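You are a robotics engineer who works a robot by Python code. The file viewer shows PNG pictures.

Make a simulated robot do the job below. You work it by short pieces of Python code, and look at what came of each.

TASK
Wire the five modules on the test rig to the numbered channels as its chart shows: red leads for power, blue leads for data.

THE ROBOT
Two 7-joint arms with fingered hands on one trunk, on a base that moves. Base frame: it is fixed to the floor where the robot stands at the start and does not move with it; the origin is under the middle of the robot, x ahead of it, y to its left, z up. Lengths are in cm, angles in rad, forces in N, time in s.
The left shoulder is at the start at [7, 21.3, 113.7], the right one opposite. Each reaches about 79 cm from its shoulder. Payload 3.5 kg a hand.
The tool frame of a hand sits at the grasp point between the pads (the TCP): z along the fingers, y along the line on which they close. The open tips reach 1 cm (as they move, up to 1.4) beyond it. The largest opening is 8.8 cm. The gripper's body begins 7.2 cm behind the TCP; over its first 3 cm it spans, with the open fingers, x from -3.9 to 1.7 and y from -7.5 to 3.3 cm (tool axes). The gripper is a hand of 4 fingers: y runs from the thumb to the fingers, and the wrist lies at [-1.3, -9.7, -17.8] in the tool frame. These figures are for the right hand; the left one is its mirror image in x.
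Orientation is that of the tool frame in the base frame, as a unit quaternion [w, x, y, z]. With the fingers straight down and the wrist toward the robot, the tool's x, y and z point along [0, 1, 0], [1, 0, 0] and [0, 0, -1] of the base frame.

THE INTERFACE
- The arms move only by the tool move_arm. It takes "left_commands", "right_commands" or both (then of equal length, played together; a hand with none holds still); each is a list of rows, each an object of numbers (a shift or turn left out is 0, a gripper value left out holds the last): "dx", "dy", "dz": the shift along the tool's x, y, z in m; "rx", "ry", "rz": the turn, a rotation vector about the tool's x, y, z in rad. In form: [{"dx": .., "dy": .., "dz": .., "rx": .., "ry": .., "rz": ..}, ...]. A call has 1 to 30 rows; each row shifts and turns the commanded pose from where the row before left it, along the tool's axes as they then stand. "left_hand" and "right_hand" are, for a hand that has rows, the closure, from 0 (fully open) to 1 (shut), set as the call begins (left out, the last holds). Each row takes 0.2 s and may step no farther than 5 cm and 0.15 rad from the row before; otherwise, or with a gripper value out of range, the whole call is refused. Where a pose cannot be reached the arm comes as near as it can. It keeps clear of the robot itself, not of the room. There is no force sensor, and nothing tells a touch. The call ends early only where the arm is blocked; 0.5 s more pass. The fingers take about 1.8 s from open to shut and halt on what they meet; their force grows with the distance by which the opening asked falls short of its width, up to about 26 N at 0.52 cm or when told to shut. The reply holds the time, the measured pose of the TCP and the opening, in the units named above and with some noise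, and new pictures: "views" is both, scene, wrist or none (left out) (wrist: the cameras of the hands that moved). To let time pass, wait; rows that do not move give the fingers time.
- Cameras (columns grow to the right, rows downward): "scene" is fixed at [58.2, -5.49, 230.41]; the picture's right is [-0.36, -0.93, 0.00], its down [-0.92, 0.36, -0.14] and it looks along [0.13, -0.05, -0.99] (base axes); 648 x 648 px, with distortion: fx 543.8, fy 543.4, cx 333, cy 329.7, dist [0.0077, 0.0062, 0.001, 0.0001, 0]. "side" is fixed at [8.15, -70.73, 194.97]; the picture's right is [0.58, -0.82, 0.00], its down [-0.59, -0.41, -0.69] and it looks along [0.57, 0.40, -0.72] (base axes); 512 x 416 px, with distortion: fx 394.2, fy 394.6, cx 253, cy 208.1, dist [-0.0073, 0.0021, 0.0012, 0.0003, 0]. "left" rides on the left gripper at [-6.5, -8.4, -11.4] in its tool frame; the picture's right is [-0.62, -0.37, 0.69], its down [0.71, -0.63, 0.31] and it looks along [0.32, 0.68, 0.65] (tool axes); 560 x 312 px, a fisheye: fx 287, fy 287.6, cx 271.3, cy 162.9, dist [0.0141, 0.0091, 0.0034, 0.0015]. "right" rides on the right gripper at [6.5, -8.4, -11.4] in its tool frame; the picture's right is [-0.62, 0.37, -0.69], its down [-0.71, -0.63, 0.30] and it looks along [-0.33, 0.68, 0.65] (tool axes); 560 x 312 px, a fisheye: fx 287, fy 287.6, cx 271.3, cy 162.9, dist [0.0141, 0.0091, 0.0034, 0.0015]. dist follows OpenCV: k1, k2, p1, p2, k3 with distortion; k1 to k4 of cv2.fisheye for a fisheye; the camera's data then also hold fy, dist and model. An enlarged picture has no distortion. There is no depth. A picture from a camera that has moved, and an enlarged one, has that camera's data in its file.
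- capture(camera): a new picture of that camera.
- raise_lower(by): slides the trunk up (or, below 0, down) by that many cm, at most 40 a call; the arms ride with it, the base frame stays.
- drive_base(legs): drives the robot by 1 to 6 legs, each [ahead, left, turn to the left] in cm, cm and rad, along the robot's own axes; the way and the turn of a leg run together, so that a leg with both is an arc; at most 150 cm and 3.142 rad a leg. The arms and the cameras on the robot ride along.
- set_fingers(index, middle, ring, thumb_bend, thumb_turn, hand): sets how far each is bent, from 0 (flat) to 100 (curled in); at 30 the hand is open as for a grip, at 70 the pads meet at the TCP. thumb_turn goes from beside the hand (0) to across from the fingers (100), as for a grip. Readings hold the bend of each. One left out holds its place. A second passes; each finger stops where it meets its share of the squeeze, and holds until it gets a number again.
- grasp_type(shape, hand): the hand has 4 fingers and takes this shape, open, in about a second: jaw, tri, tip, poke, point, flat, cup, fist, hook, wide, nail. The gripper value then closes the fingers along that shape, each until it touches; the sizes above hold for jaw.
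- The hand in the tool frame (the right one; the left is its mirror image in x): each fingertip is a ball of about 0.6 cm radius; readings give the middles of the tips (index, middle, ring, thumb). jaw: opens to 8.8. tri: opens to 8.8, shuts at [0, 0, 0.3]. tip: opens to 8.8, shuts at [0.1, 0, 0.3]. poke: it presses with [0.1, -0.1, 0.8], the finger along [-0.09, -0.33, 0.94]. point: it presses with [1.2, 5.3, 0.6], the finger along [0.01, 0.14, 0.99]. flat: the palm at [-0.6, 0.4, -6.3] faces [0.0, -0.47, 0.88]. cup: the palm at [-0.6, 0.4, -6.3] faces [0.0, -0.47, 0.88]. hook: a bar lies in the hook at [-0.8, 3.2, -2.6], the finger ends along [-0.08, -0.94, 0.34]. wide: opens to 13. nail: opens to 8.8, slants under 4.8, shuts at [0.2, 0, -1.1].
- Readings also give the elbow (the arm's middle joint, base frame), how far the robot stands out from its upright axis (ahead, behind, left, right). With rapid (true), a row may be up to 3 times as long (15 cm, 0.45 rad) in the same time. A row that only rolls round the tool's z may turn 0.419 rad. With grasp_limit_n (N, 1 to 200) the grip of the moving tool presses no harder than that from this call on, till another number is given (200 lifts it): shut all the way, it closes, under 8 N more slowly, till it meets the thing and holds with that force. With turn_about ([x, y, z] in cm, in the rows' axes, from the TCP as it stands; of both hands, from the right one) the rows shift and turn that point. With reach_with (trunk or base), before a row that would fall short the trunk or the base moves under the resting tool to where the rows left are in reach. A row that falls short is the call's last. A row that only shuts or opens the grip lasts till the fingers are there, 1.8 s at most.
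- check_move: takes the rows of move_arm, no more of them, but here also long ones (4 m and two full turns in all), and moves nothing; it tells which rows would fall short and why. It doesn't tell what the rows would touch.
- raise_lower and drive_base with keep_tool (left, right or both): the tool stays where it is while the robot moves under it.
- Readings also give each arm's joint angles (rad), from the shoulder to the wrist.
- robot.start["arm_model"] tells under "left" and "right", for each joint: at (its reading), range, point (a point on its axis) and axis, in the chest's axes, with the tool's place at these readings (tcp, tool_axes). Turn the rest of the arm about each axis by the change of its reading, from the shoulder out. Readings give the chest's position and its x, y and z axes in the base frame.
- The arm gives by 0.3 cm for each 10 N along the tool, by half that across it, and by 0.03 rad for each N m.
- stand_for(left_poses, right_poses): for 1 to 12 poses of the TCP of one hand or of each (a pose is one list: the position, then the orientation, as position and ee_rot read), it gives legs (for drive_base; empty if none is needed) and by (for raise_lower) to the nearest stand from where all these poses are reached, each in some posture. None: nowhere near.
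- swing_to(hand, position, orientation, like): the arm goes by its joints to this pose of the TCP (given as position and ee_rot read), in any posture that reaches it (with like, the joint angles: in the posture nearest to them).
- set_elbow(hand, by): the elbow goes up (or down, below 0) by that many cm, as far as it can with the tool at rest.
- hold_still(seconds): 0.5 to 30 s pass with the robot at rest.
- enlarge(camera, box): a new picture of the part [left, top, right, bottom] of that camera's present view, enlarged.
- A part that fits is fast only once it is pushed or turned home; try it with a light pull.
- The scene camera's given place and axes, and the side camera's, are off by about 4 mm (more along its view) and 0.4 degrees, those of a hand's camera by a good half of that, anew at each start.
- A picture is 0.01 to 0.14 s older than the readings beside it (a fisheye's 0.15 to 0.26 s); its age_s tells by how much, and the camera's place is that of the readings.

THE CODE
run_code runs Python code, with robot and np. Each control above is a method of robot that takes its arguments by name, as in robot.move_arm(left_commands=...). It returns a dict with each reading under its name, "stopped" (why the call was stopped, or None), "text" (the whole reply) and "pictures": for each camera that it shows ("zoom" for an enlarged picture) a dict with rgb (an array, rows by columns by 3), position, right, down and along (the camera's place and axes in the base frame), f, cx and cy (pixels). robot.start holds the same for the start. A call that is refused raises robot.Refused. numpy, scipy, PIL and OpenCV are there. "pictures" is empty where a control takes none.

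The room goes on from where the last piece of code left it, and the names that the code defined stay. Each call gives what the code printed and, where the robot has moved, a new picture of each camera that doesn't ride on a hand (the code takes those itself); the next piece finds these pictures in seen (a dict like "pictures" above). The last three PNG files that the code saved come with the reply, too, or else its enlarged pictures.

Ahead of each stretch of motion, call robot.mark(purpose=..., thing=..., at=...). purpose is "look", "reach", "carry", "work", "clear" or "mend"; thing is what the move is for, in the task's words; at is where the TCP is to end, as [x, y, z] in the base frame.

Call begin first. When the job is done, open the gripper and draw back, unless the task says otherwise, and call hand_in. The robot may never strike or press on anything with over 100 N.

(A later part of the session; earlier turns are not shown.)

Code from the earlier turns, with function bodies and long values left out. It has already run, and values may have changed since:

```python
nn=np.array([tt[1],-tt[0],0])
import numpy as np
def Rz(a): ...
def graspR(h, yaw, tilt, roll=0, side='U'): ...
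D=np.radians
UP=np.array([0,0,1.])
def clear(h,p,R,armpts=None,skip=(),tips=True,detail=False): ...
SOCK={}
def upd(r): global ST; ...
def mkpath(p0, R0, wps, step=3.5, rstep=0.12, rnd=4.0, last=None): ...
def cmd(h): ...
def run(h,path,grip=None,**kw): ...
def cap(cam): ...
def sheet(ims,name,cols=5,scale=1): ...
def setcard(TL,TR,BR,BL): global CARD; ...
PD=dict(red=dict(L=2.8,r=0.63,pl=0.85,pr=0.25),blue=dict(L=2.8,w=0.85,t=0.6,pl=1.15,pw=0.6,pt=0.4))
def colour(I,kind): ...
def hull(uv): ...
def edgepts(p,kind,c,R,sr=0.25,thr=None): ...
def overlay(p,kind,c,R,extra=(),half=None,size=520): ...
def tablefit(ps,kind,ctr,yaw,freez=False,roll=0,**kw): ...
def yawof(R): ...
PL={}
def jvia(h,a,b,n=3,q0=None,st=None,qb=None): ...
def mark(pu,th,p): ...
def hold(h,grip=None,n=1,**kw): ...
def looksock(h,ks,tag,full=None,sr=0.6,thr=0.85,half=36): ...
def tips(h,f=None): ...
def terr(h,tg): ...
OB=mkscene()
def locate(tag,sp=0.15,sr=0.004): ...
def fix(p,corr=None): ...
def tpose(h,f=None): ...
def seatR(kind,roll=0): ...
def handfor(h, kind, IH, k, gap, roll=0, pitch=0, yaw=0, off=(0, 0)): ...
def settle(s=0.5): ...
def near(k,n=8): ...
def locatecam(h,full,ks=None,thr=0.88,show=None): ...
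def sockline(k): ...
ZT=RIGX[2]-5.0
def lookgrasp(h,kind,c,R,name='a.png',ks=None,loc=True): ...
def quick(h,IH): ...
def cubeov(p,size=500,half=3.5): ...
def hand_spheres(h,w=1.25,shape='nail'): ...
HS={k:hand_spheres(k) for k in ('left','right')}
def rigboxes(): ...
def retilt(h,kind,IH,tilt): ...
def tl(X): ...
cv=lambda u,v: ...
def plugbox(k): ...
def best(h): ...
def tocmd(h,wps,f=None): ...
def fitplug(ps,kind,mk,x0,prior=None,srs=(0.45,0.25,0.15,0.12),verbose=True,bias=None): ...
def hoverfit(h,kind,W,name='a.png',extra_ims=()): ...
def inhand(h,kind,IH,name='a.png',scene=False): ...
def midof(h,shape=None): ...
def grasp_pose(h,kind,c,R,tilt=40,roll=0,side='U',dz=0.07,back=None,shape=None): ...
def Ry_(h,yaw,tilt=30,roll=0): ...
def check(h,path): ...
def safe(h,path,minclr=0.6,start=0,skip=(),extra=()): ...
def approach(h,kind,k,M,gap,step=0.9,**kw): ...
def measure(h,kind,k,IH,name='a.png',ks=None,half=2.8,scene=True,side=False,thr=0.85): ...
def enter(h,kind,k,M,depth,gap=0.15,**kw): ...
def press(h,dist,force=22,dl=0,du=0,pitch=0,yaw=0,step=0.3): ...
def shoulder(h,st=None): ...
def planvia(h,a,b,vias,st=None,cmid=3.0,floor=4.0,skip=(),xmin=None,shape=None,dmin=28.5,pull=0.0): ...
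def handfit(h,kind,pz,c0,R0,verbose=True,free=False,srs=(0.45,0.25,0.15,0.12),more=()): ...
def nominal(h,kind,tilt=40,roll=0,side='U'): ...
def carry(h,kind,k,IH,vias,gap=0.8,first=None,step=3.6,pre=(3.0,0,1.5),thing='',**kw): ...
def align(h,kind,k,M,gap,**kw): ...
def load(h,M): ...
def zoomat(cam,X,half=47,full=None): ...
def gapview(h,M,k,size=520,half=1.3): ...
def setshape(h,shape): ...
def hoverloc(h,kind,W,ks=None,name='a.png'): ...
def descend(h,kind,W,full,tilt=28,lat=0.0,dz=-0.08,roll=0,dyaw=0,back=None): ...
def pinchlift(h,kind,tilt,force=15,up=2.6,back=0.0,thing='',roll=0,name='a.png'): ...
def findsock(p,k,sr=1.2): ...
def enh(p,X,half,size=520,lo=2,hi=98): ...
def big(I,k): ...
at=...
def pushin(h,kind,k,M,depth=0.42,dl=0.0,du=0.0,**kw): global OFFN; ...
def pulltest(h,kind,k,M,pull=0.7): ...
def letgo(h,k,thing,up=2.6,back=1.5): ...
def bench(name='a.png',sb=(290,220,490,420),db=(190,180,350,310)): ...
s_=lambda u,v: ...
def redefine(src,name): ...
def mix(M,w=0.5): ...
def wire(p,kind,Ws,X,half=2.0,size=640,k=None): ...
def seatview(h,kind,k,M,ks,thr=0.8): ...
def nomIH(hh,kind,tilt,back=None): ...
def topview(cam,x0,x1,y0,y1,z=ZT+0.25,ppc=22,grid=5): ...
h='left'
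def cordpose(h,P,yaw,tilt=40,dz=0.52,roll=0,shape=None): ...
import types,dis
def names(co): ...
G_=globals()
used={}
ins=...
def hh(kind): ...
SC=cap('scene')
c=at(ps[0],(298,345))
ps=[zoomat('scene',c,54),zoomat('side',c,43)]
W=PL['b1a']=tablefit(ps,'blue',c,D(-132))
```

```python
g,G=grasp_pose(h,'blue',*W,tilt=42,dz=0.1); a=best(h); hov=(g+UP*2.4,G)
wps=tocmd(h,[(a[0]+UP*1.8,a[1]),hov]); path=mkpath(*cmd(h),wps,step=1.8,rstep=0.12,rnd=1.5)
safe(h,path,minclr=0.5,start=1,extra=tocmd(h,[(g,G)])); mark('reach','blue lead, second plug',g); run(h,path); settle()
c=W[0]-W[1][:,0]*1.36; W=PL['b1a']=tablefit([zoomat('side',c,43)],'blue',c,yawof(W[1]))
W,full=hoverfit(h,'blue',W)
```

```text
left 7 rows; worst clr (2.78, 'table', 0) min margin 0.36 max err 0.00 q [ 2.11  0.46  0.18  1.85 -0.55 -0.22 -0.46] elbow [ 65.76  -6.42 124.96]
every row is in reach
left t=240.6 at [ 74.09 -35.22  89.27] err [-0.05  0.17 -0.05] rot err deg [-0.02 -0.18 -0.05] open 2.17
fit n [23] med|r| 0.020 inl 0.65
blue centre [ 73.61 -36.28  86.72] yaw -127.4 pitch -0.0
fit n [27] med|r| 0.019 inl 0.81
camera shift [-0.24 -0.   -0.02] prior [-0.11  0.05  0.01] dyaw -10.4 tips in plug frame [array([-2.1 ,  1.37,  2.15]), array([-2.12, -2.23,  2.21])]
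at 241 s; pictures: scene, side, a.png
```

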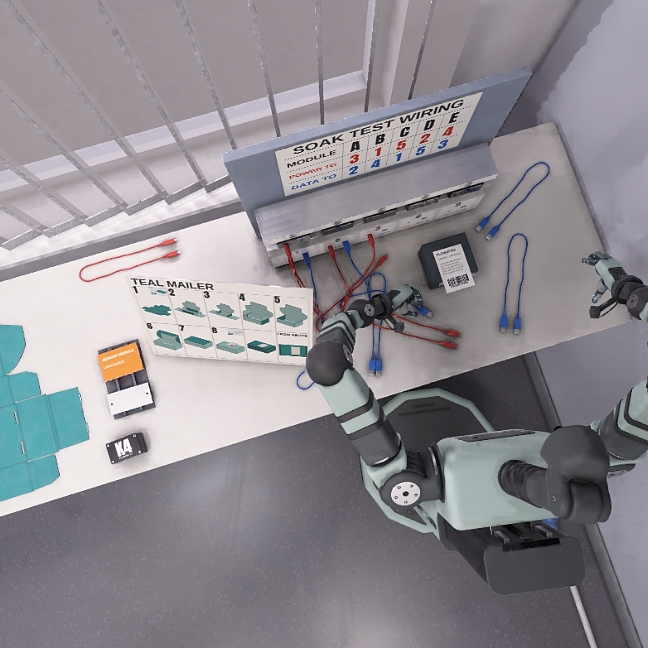

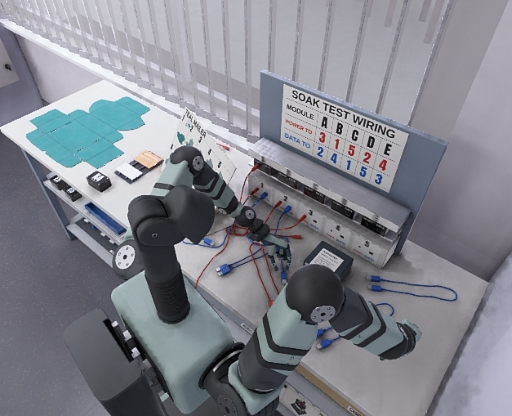

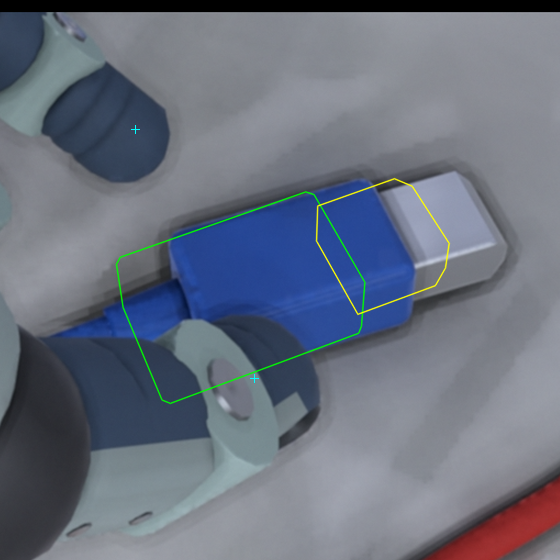

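```python
W0=(W[0]+W[1][:,0]*0.8-W[1][:,1]*0.1,Rz(D(-2))@W[1])
W,full=hoverloc(h,'blue',W0,ks=['3d','4p','4d','5p','5d'],name=None)
c=W[0]-W[1][:,0]*1.36; sc=zoomat('scene',c,54); pz=zoomat(h,c,62,full); pz['dx']=full['dx']
sheet([overlay(pz,'blue',*W,extra=tips(h,full),size=480,half=3.4),overlay(sc,'blue',*W,size=480,half=3.4)],'a.png',2)
```

```text
sockets used ['3d', '4p', '4d', '5p', '5d'] 62 shift [-0.04 -0.17  0.03]
fit n [66] med|r| 0.006 inl 1.00
blue centre [ 73.29 -36.93  86.72] yaw -141.9 pitch 0.0
moved [ 0.27 -0.11  0.  ] tips in plug frame [array([-2.9 ,  1.25,  2.19]), array([-2.67, -2.35,  2.26])]
at 241 s; pictures: a.png
```

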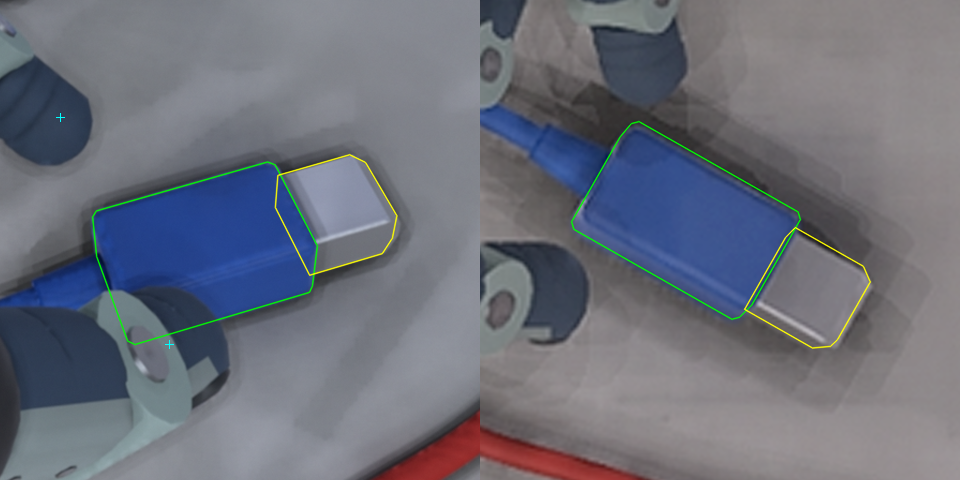

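```python
g,G=descend(h,'blue',W,full,tilt=42,lat=0.0,dz=0.1,back=2.1)
IH=pinchlift(h,'blue',42,force=16,up=2.8,thing='blue lead, second plug')
```

```text
clr {'table': 0.9, 'printer': 2.3, 'label': 5.7}
left t=242.7 at [ 74.18 -36.06  87.05] err [ 0.27  0.21 -0.01] rot err deg [ 0.28 -0.24  0.  ] open 2.17
open 0.58 tips [-0.06, 1.15, 0.42] [-0.01, -1.35, 0.27] None
left t=245.9 at [ 74.08 -36.21  89.85] err [ 0.17  0.06 -0.01] rot err deg [ 0.38 -0.21 -0.03] open 0.88
fit n [66] med|r| 0.005 inl 1.00
in hand: pinch at [-2.2   0.03  0.1 ] tilt 41.0 yaw -0.9 roll 0.0 bias 0.002
at 246 s; pictures: scene, side, a.png
```

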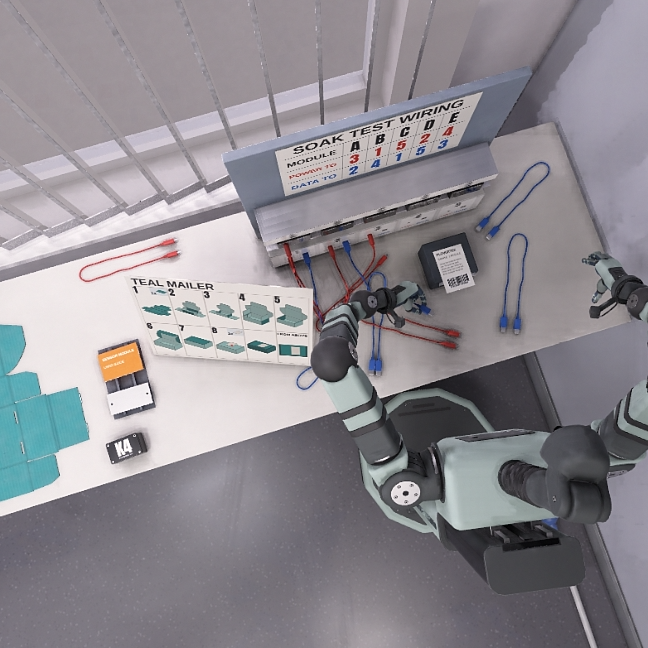

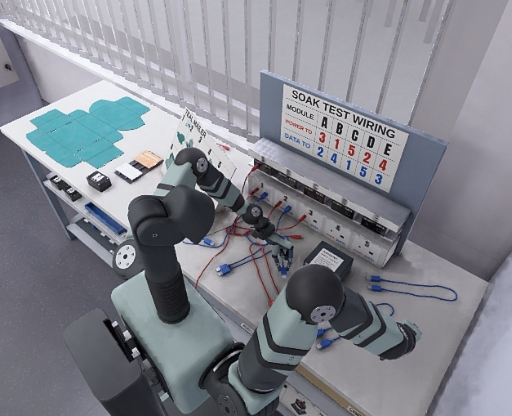

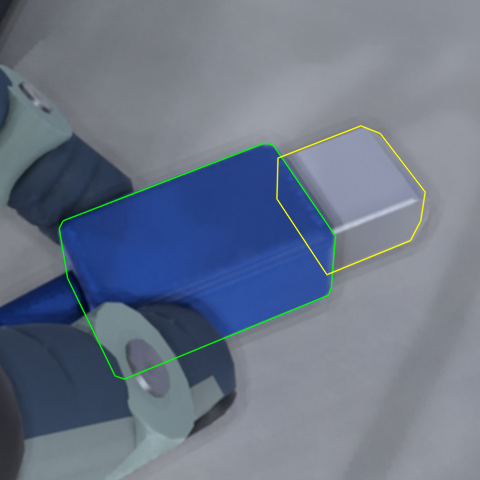

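```python
carry(h,'blue','Ad',IH,[(np.array([77.5,-31,95.]),Ry_(h,-100,41,0)),(np.array([84,-21,102.0]),Ry_(h,-40,41,0))],gap=1.0,pre=(2.6,-0.8,0.8),thing='blue lead to module A data',step=3.0,pitch=3)
M=measure(h,'blue','Ad',IH,ks=['Ad','Bp','Bd'],thr=0.8)
```

```text
seated clr {'card': 3.7, 'rigtop': 2.0, 'mod0': 1.5, 'mod1': 3.2, 'plugAp': 0.5}
plan: len 57 min clr-need 1.3 wrist dist 34.9..40.6
[array([ 80.55, -31.73,  93.61]), array([ 88.41, -21.35,  99.29])]
left 23 rows; worst clr (1.95, 'card', 20) min margin 0.44 max err 0.00 q [ 2.41  0.07  0.22  1.64  0.99 -0.14  1.56] elbow [ 60.62 -16.68 133.63]
every row is in reach
left t=251.5 at [ 93.5  -12.51 103.31] err [0.08 0.03 0.13] rot err deg [ 0.31 -0.19 -0.07] open 0.88
sockets used ['Ad', 'Bp'] 63 shift [ 0.01 -0.05  0.07]
wrist tip vs Ad : depth -0.95 left 0.00 up 0.59 | yaw 2.3 pitch 5.0 roll -0.2 | face gap 2.24
fit n [67, 62] med|r| 0.006 inl 0.94
in hand: pinch at [-2.25 -0.02  0.1 ] tilt 33.5 yaw 1.4 roll -0.3 bias 0.002
both  tip vs Ad : depth -0.94 left 0.01 up 0.56 | yaw 2.4 pitch 4.7 roll 0.1 | face gap 2.23
at 252 s; pictures: scene, side, a.png
```

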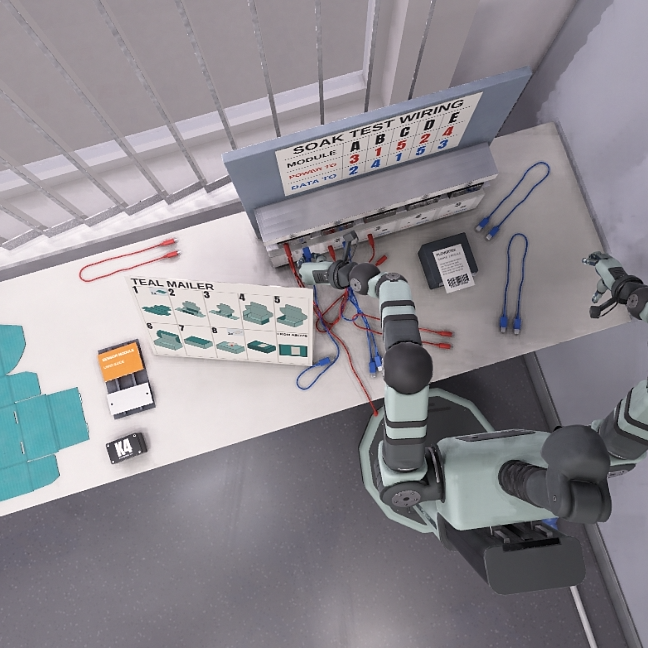

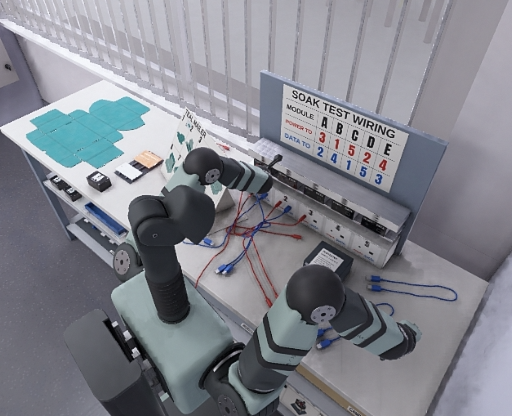

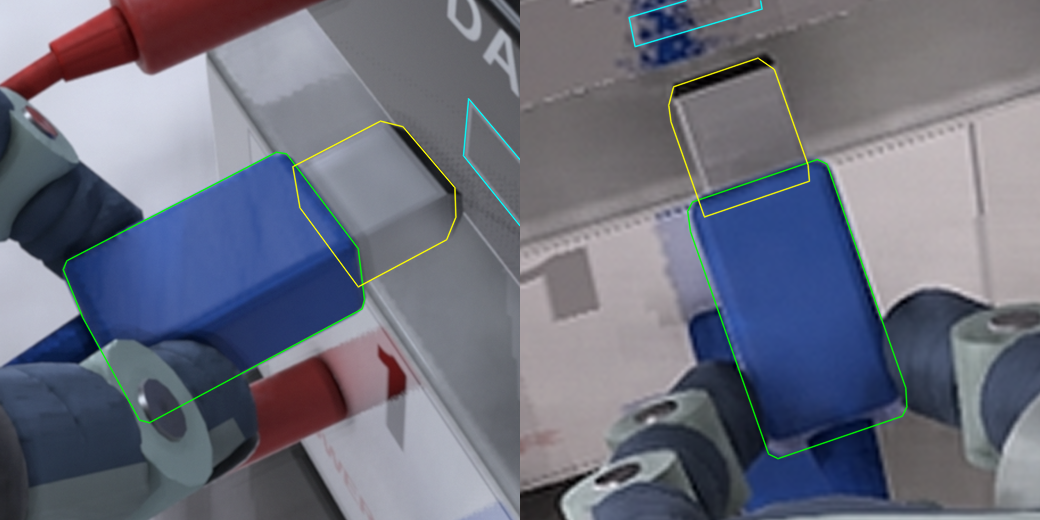

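```python
def wv(M,kind,k,size=500):
    X=SOCK[k]-nn*1.2+UP*0.4
    if kind=='blue': sheet([wire(M['pz'],'blue',[M['W'],M['Wb']],X,k=k,size=size),wire(M['scene'],'blue',[M['W'],M['Wb']],X,k=k,size=size)],'a.png',2)
align(h,'blue','Ad',M,0.25,pitch=-1.5,yaw=0.5)
M=measure(h,'blue','Ad',M['IHb'],ks=['Ad','Bp','Bd'],thr=0.75,name=None); wv(M,'blue','Ad')
```

```text
seated clr {'card': 3.7, 'rigtop': 2.1, 'mod0': 1.6, 'mod1': 3.3, 'plugAp': 0.4}
left t=252.9 at [ 94.22 -12.38 102.9 ] err [0.09 0.1  0.07] rot err deg [-0.11 -0.4  -0.05] open 0.88
sockets used ['Bp'] 64 shift [0.09 0.03 0.04]
wrist tip vs Ad : depth -0.27 left 0.02 up 0.14 | yaw 0.5 pitch 2.6 roll -0.8 | face gap 1.57
fit n [68, 67] med|r| 0.007 inl 0.95
in hand: pinch at [-2.24 -0.01  0.09] tilt 32.3 yaw 1.1 roll -0.4 bias 0.002
both  tip vs Ad : depth -0.27 left -0.00 up 0.17 | yaw 0.2 pitch 3.0 roll -0.3 | face gap 1.57
at 253 s; pictures: scene, side, a.png
```

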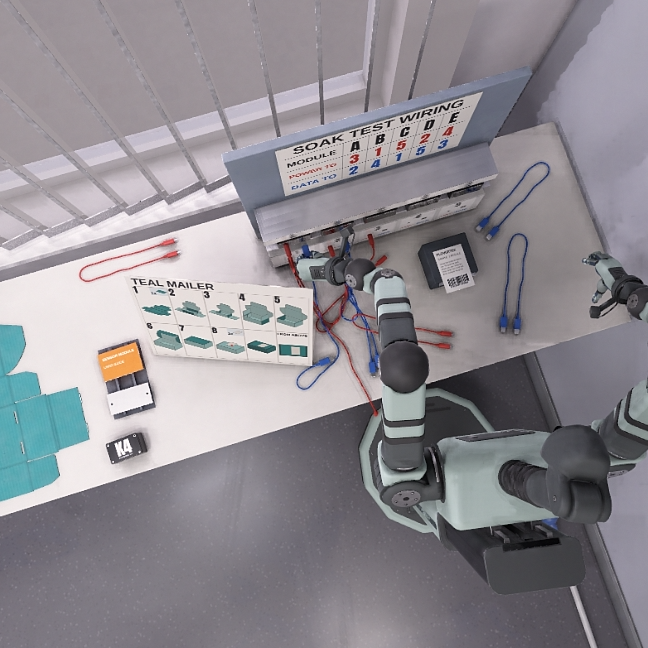

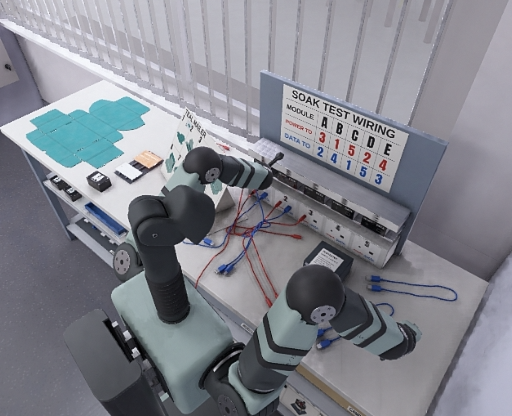

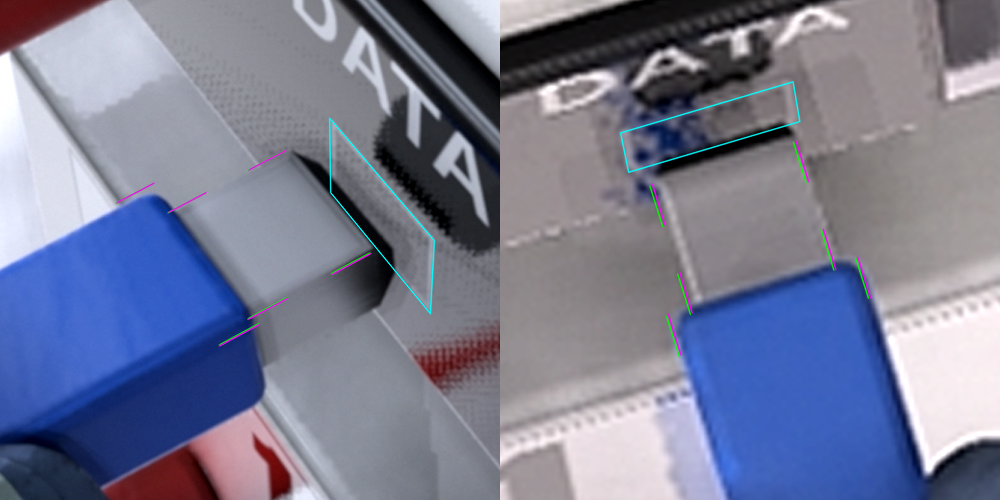

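```python
M=pushin(h,'blue','Ad',M,0.55,dl=-0.03,du=0.03,ks=['Bp','Bd'],thr=0.75)
```

```text
left t=254.8 at [ 94.92 -12.5  102.68] err [-0.02  0.08 -0.01] rot err deg [-0.09 -0.03 -0.05] open 0.91
sockets used ['Bp'] 65 shift [0.02 0.04 0.01]
wrist tip vs Ad : depth 0.37 left 0.03 up 0.03 | yaw 0.8 pitch 3.5 roll -0.5 | face gap 0.93
fit n [67, 69] med|r| 0.009 inl 0.93
in hand: pinch at [-2.11  0.03  0.04] tilt 31.0 yaw 1.5 roll 0.8 bias -0.008
both  tip vs Ad : depth 0.34 left -0.04 up 0.16 | yaw 0.5 pitch 4.1 roll -1.5 | face gap 0.96
load [ 0.07  0.03 -0.01]
at 256 s; pictures: scene, side, a.png
```

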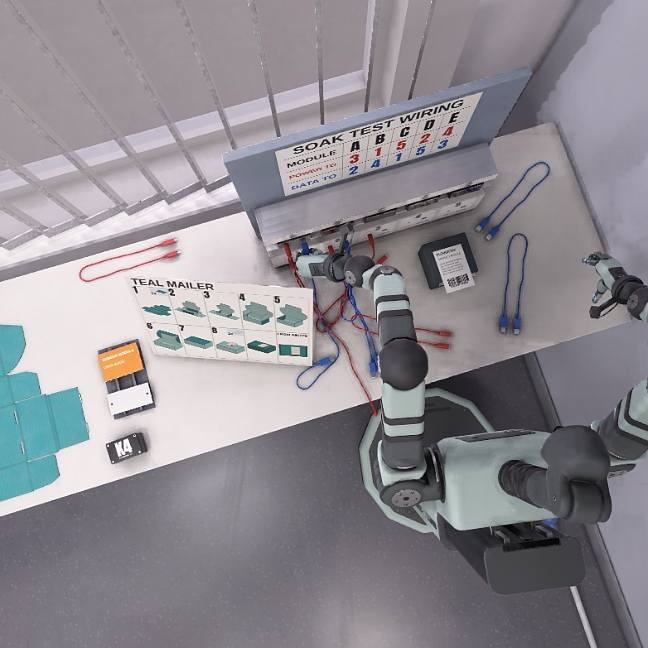

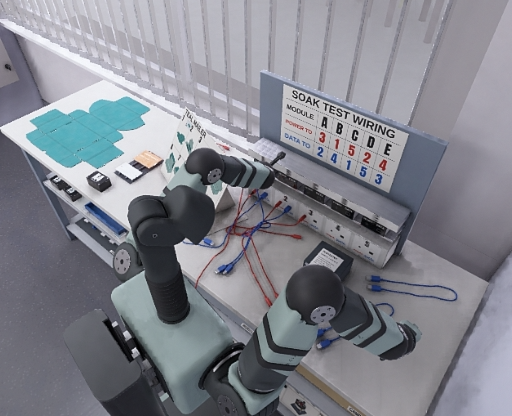

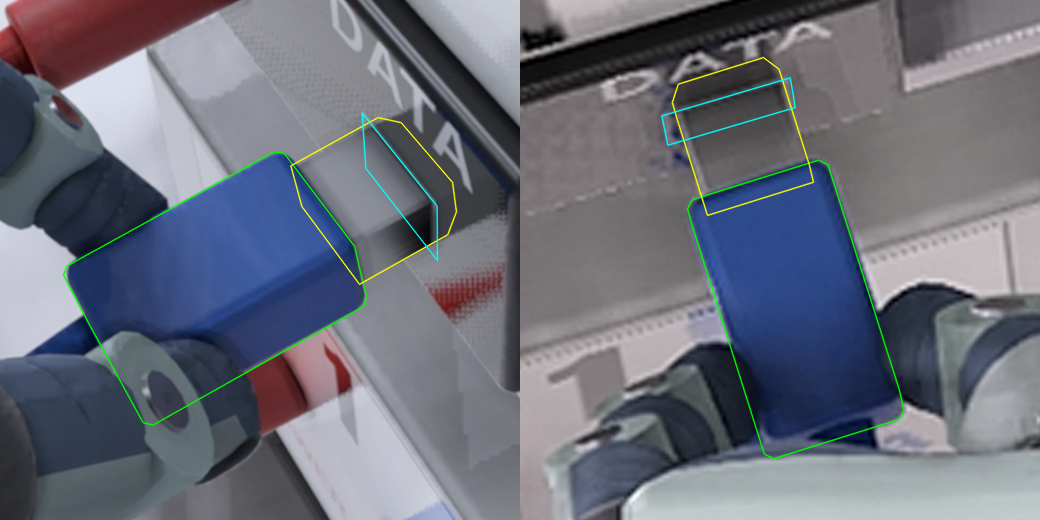

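```python
press(h,0.95+0.55,dl=-0.12,du=0.2,pitch=-1,force=22)
M=seatview(h,'blue','Ad',M,['Bp','Bd'],thr=0.75)
```

```text
left t=257.8 at [ 96.08 -12.8  102.91] err [-0.35  0.02  0.02] rot err deg [ 0.24 -0.07 -0.06] open 0.56
sockets used [] 
wrist tip vs Ad : depth 1.23 left 0.11 up -0.06 | yaw 2.3 pitch 0.5 roll -0.3 | face gap 0.06
fit n [66, 51] med|r| 0.008 inl 0.93
in hand: pinch at [-1.9   0.05  0.18] tilt 31.9 yaw 2.2 roll 1.4 bias -0.007
both  tip vs Ad : depth 1.23 left 0.02 up 0.09 | yaw 1.3 pitch 1.9 roll -1.8 | face gap 0.07
load [ 0.48 -0.05 -0.02]
{'card': 3.9, 'rigtop': 1.9, 'mod0': 1.4, 'mod1': 3.0, 'plugAp': 0.5}
at 258 s; pictures: scene, side, a.png
```

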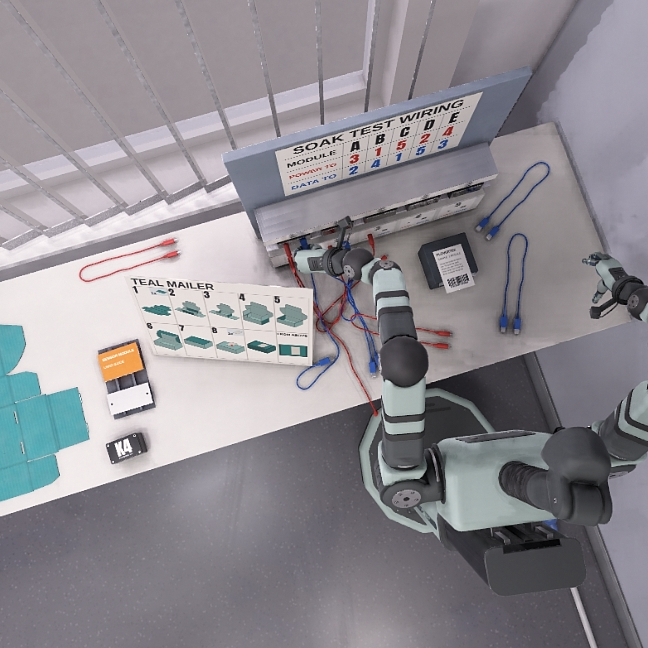

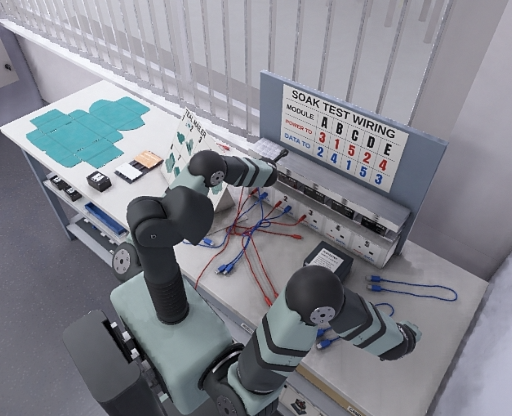

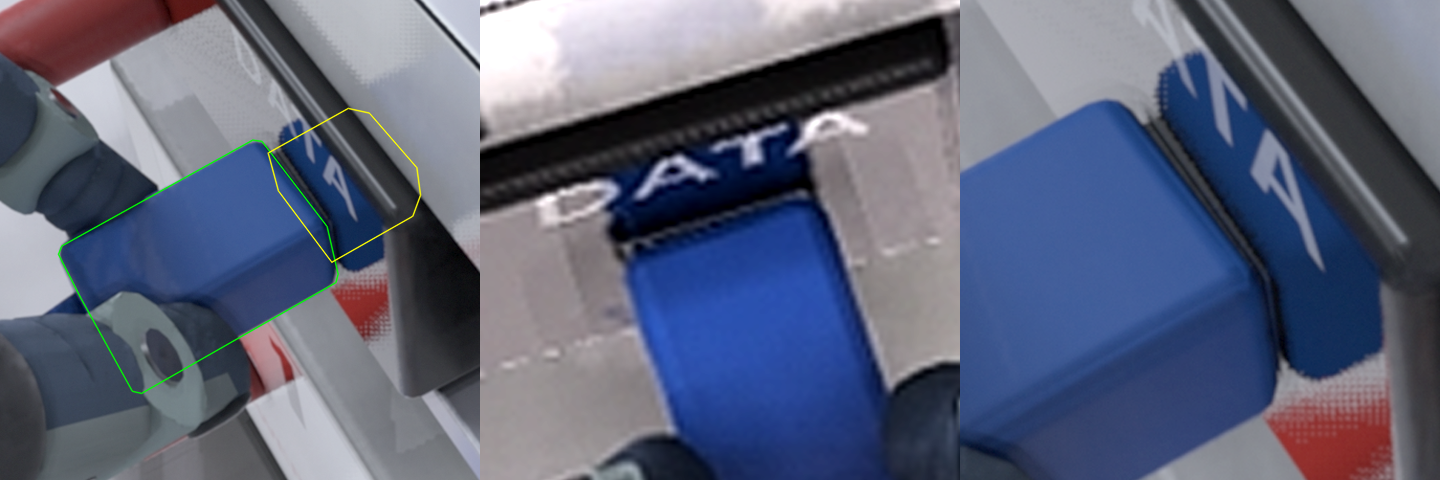

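```python
press(h,0.22,dl=0.03,du=0.05,force=24)
M=seatview(h,'blue','Ad',M,['Bp','Bd'],thr=0.75)
```

```text
left t=259.3 at [ 96.24 -12.72 103.09] err [-0.42  0.08  0.15] rot err deg [ 0.24 -0.07 -0.06] open 0.52
sockets used [] 
wrist tip vs Ad : depth 1.11 left 0.10 up -0.09 | yaw 1.0 pitch 0.6 roll -0.3 | face gap 0.19
fit n [63, 29] med|r| 0.009 inl 0.95
in hand: pinch at [-1.84  0.02  0.2 ] tilt 31.6 yaw 0.9 roll -0.0 bias -0.004
both  tip vs Ad : depth 1.10 left 0.02 up 0.03 | yaw -0.0 pitch 2.0 roll -0.3 | face gap 0.20
load [ 0.77 -0.07  0.07]
{'card': 3.9, 'rigtop': 1.9, 'mod0': 1.4, 'mod1': 3.1, 'plugAp': 0.5}
at 260 s; pictures: scene, side, a.png
```

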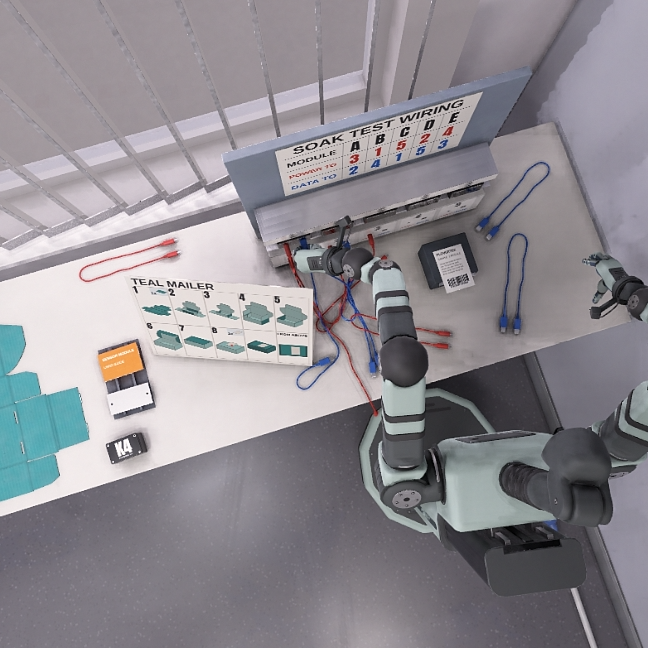

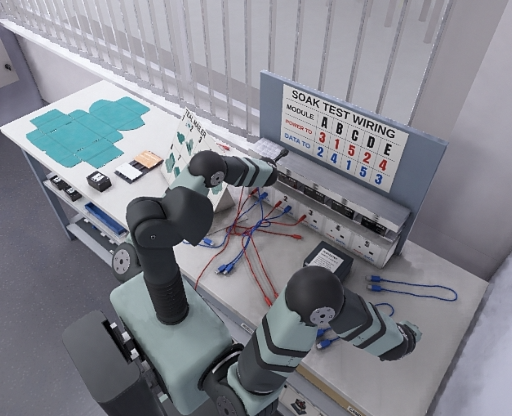

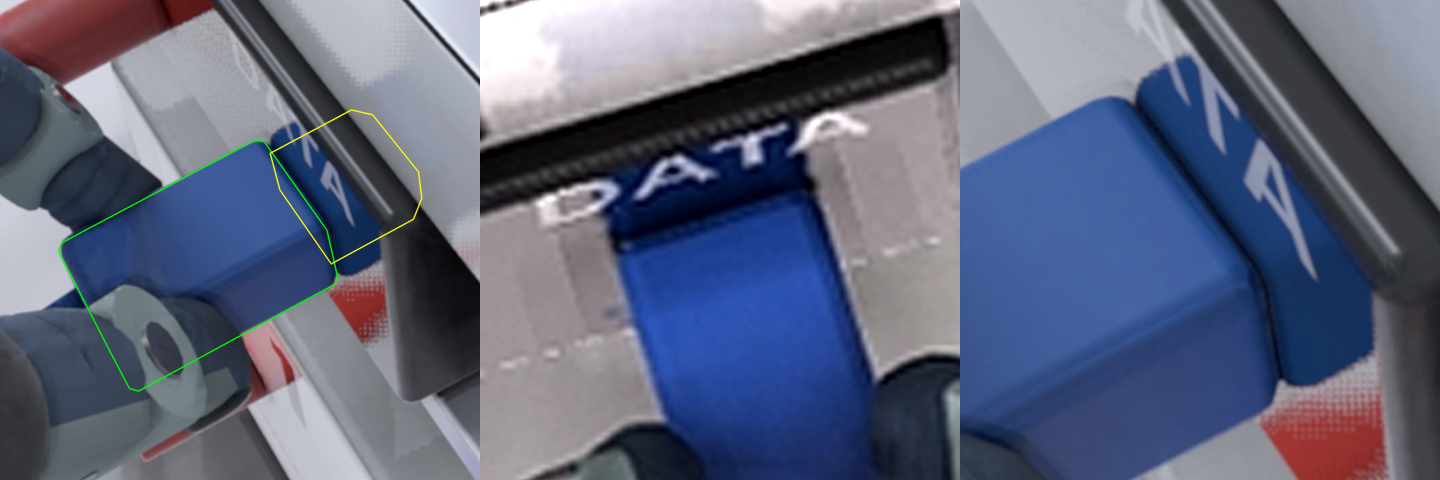

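```python
pulltest(h,'blue','Ad',M,pull=0.55)
```

```text
left t=261.3 at [ 95.64 -12.65 102.83] err [ 0.3  -0.01 -0.09] rot err deg [ 0.26 -0.33 -0.18] open 0.79
hand moved [-0.37 -0.03 -0.08]
at 262 s; pictures: scene, side, a.png
```

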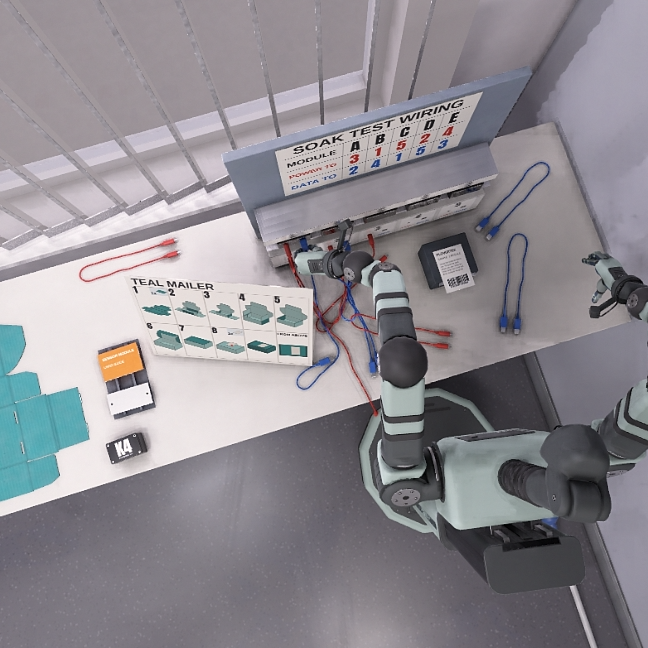

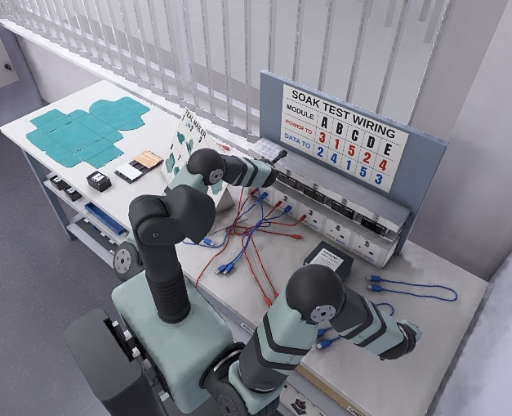

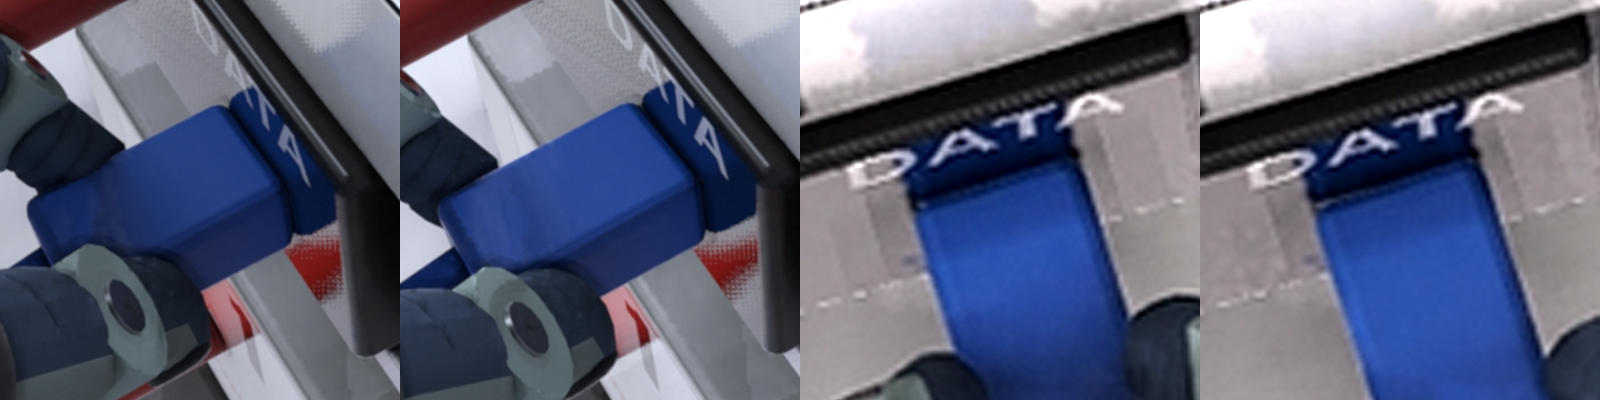

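```python
letgo(h,'Ad','blue lead A to 2',up=2.8,back=1.5)
sheet([topview('scene',50,99,-50,5,ppc=15),topview('side',50,99,-50,5,ppc=15)],'a.png',2)
```

```text
open 2.19 tips [-0.04, 1.74, 0.32] [-0.13, -1.82, 0.23] None
left t=264.8 at [ 93.85 -12.49 105.83] err [0.   0.03 0.11] rot err deg [ 0.15 -0.32 -0.21] open 2.15
at 265 s; pictures: scene, side, a.png
```

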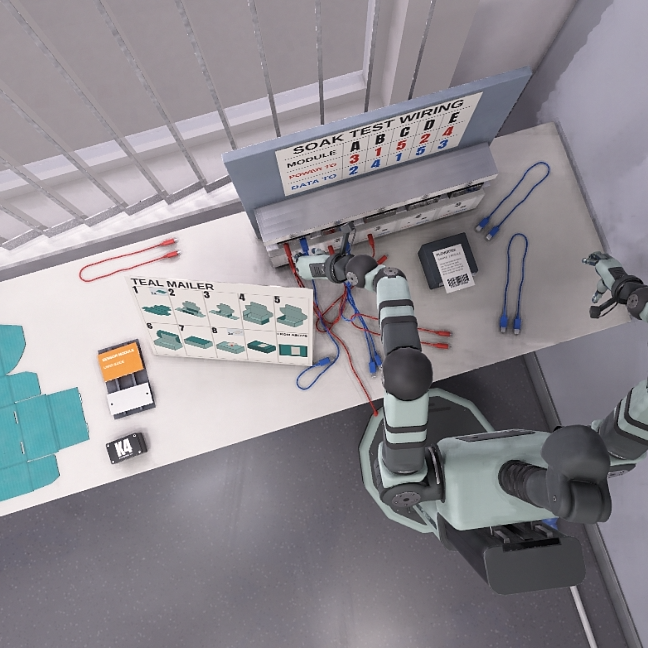

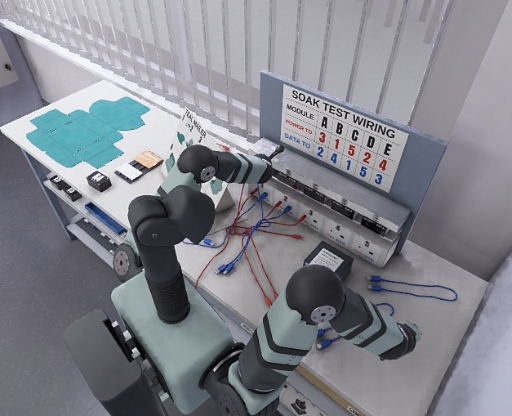

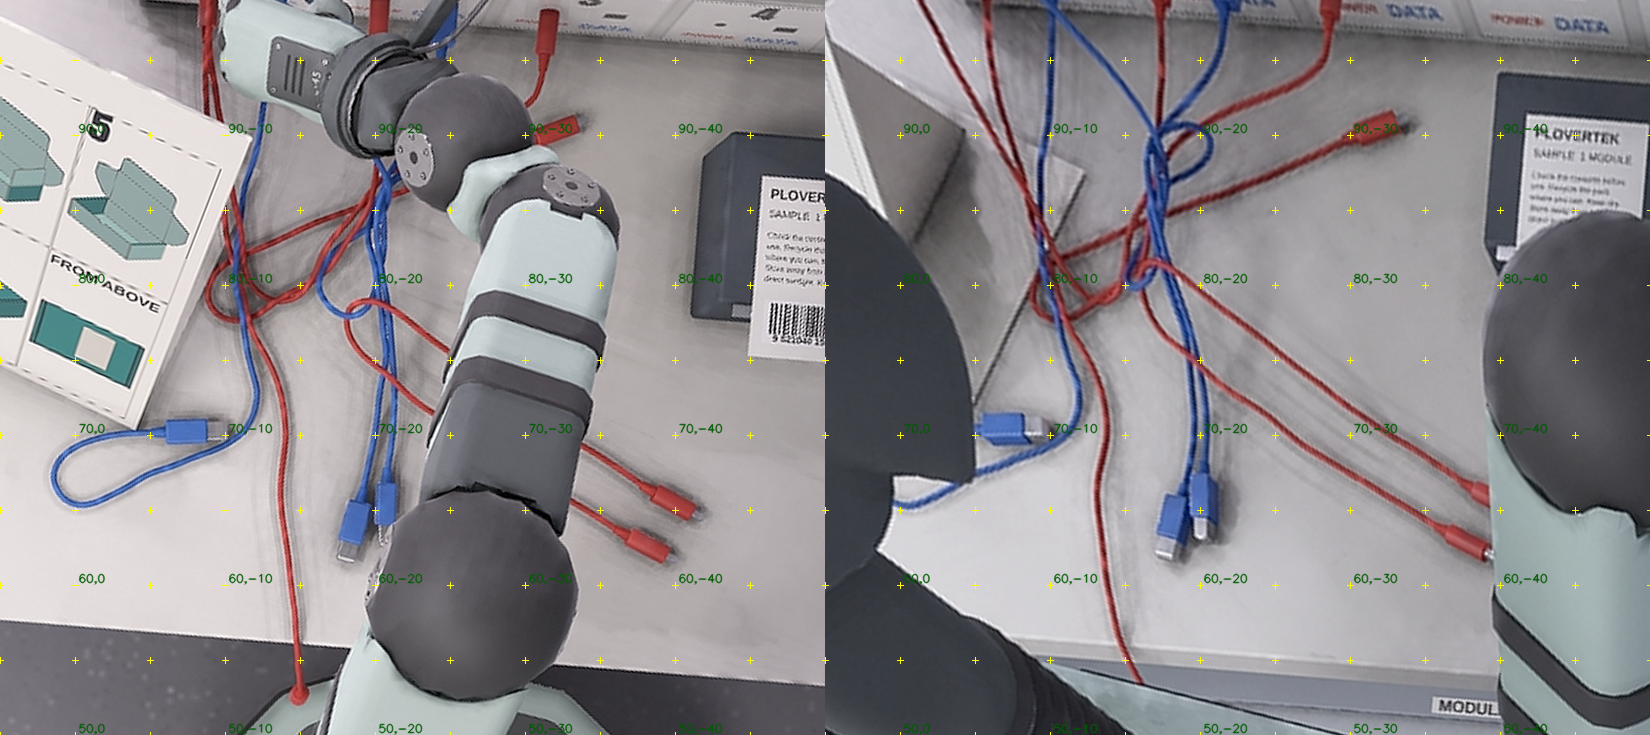

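```python
a=zoomat('side',np.array([86,-19,88.]),32); f=cap('left'); 
sheet([big(a['rgb'],2.2)],'a.png',1); sheet([big(f['rgb'],2)],'b.png',1)
```

```text
at 265 s; pictures: a.png, b.png
```

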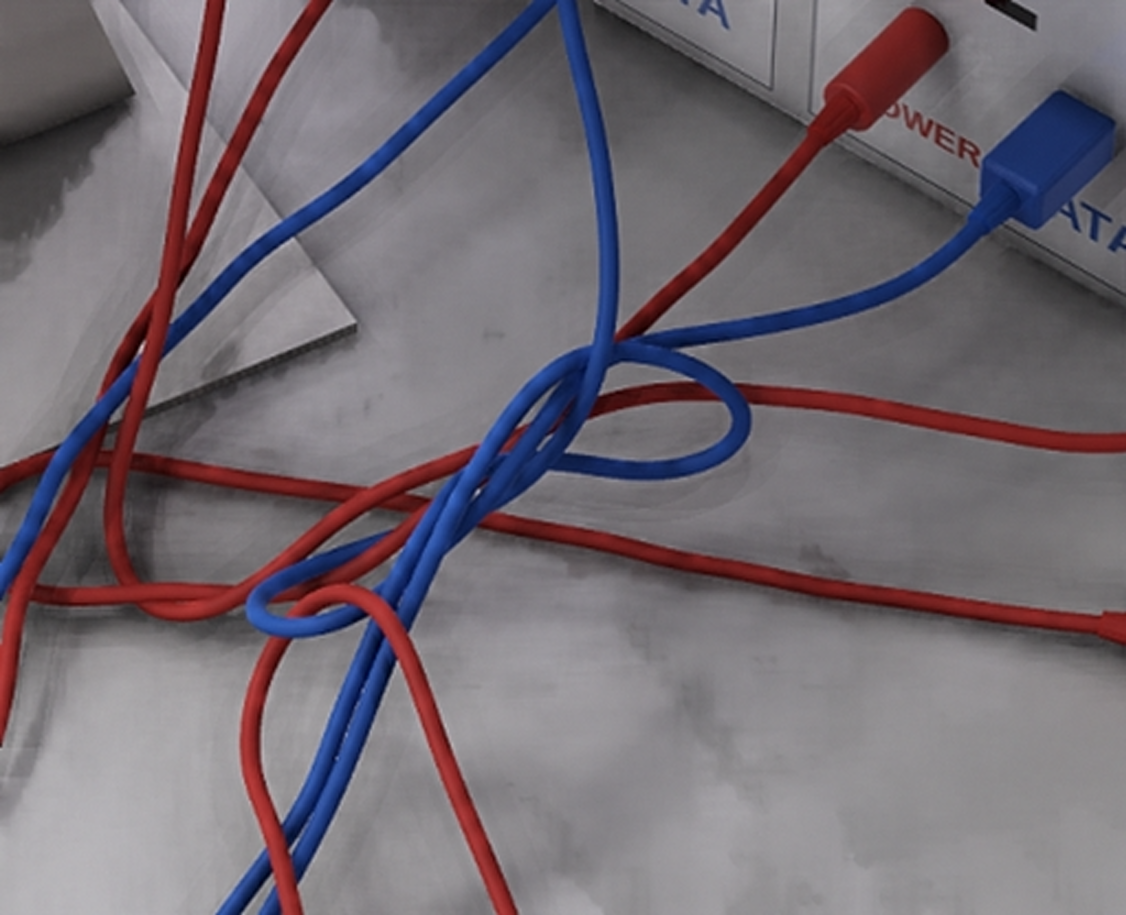

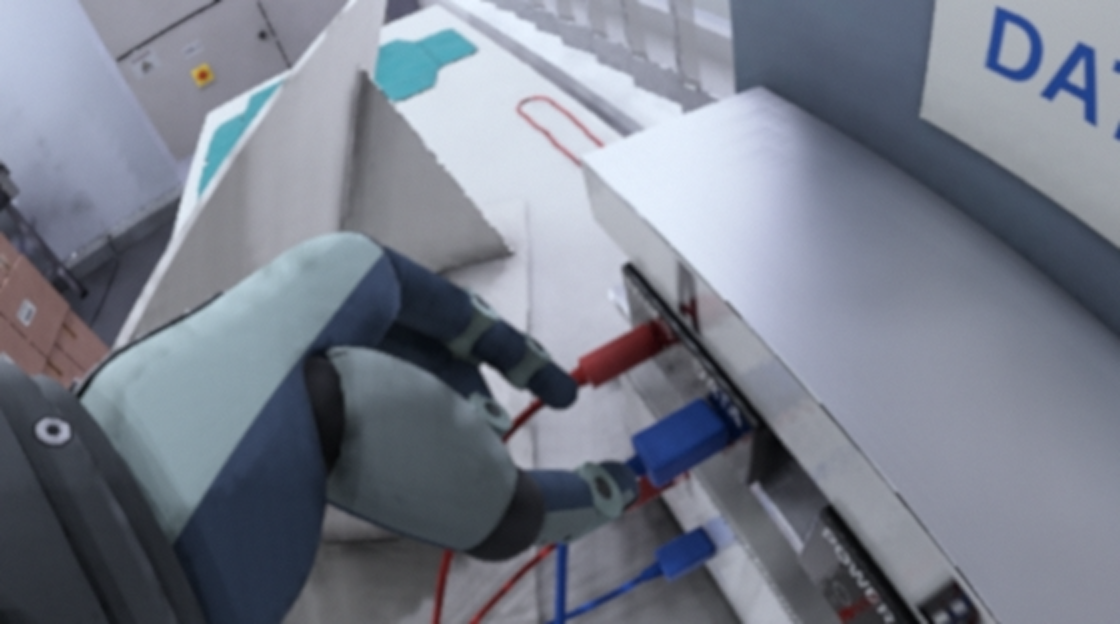

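```python
h='left'; q0=np.array(ST['left_joints']) if 'left_joints' in ST else None; print([k for k in ST if k.startswith('left')])
def tryp(lab,g,G,shape,hd='left'):
    HS[hd]=hand_spheres(hd,1.4,shape); print(lab,clear(hd,g,G,detail=True,tips=False),check(hd,[(g,G)])[:170]); HS[hd]=hand_spheres(hd,1.4,ST[hd+'_shape'])
for x in (60,63,66):
    W=(np.array([x-2.15,-14.4,ZT+0.65]),Rz(D(180))); tryp('pick %d'%x,*grasp_pose(h,'red',*W,tilt=28,dz=-0.1,shape='nail'),'nail')
for yaw,tilt in((0,0),(0,-10),(0,10),(-20,0)):
    tryp('cord %d %d'%(yaw,tilt),*cordpose(h,(62,-14.4),yaw,tilt),'tip'); tryp('  end',*cordpose(h,(77,-13.5),yaw,tilt),'tip')
# p after d
for hd in('left','right'):
    R_=graspR(hd,0,D(27)).T; IHn=(midof(hd,'nail')+R_[:,0]*2.0,R_); HS[hd]=hand_spheres(hd,1.3,'nail'); plugbox('Dd'); plugbox('Cd'); print(hd,'Dp with Cd,Dd',clear(hd,*handfor(hd,'red',IHn,'Dp',-0.88),detail=True)); OB.pop('plugDd'); OB.pop('plugCd'); HS[hd]=hand_spheres(hd,1.4,ST[hd+'_shape'])
print(CARD)
```

```text
['left_position', 'left_ee_rot', 'left_opening', 'left_shape', 'left_bend', 'left_fingertips', 'left_joint angles', 'left_elbow']
pick 60 {'table': 0.2, 'card': 4.7, 'support': 6.0} every row is in reach
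pick 63 {'table': 0.2, 'card': 2.0, 'support': 4.7} every row is in reach
pick 66 {'table': 0.2, 'card': -0.6, 'support': 3.4} every row is in reach
cord 0 0 {'table': 2.0} every row is in reach
  end {'table': 2.0, 'card': 4.4} every row is in reach
cord 0 -10 {'table': 1.9} every row is in reach
  end {'table': 1.9, 'card': 4.3} every row is in reach
cord 0 10 {'table': 2.0} left hand would fall short: row 1 (row 1: joint 4 at its end (1 is at the shoulder); short by 0.8 cm and 0.0 rad; the last pose is in reach with the trunk moved by 5.0 cm
  end {'table': 2.0, 'card': 4.4} every row is in reach
cord -20 0 {'table': 2.0} left hand would fall short: row 1 (row 1: joint 4 at its end (1 is at the shoulder); short by 3.1 cm and 0.052 rad; the last pose is in reach with the trunk moved by 5.0 
  end {'table': 2.0, 'card': 3.5} every row is in reach
left Dp with Cd,Dd {'rigtop': 2.0, 'mod2': 2.3, 'mod3': 1.5, 'mod4': 5.3, 'plugDd': -0.6, 'plugCd': 2.2}
right Dp with Cd,Dd {'rigtop': 2.0, 'mod2': 2.0, 'mod3': 1.5, 'mod4': 5.6, 'plugDd': 0.0, 'plugCd': 1.9}
{'TL': array([102.  ,  27.19, 112.44]), 'TR': array([ 84.  , -10.66, 112.75]), 'BR': array([70.39, -4.22, 86.37]), 'BL': array([88.39, 33.65, 86.44]), 'lat': array([0.43, 0.9 , 0.  ]), 'tf': <function setcard.<locals>.<lambda> at 0x7f0f2b8a0ea0>, 'Q': array([[ 0.99,  0.16,  0.  ],
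       [-0.16,  0.99,  0.  ],
       [ 0.  ,  0.  ,  1.  ]])}
at 265 s; pictures: scene, side
```

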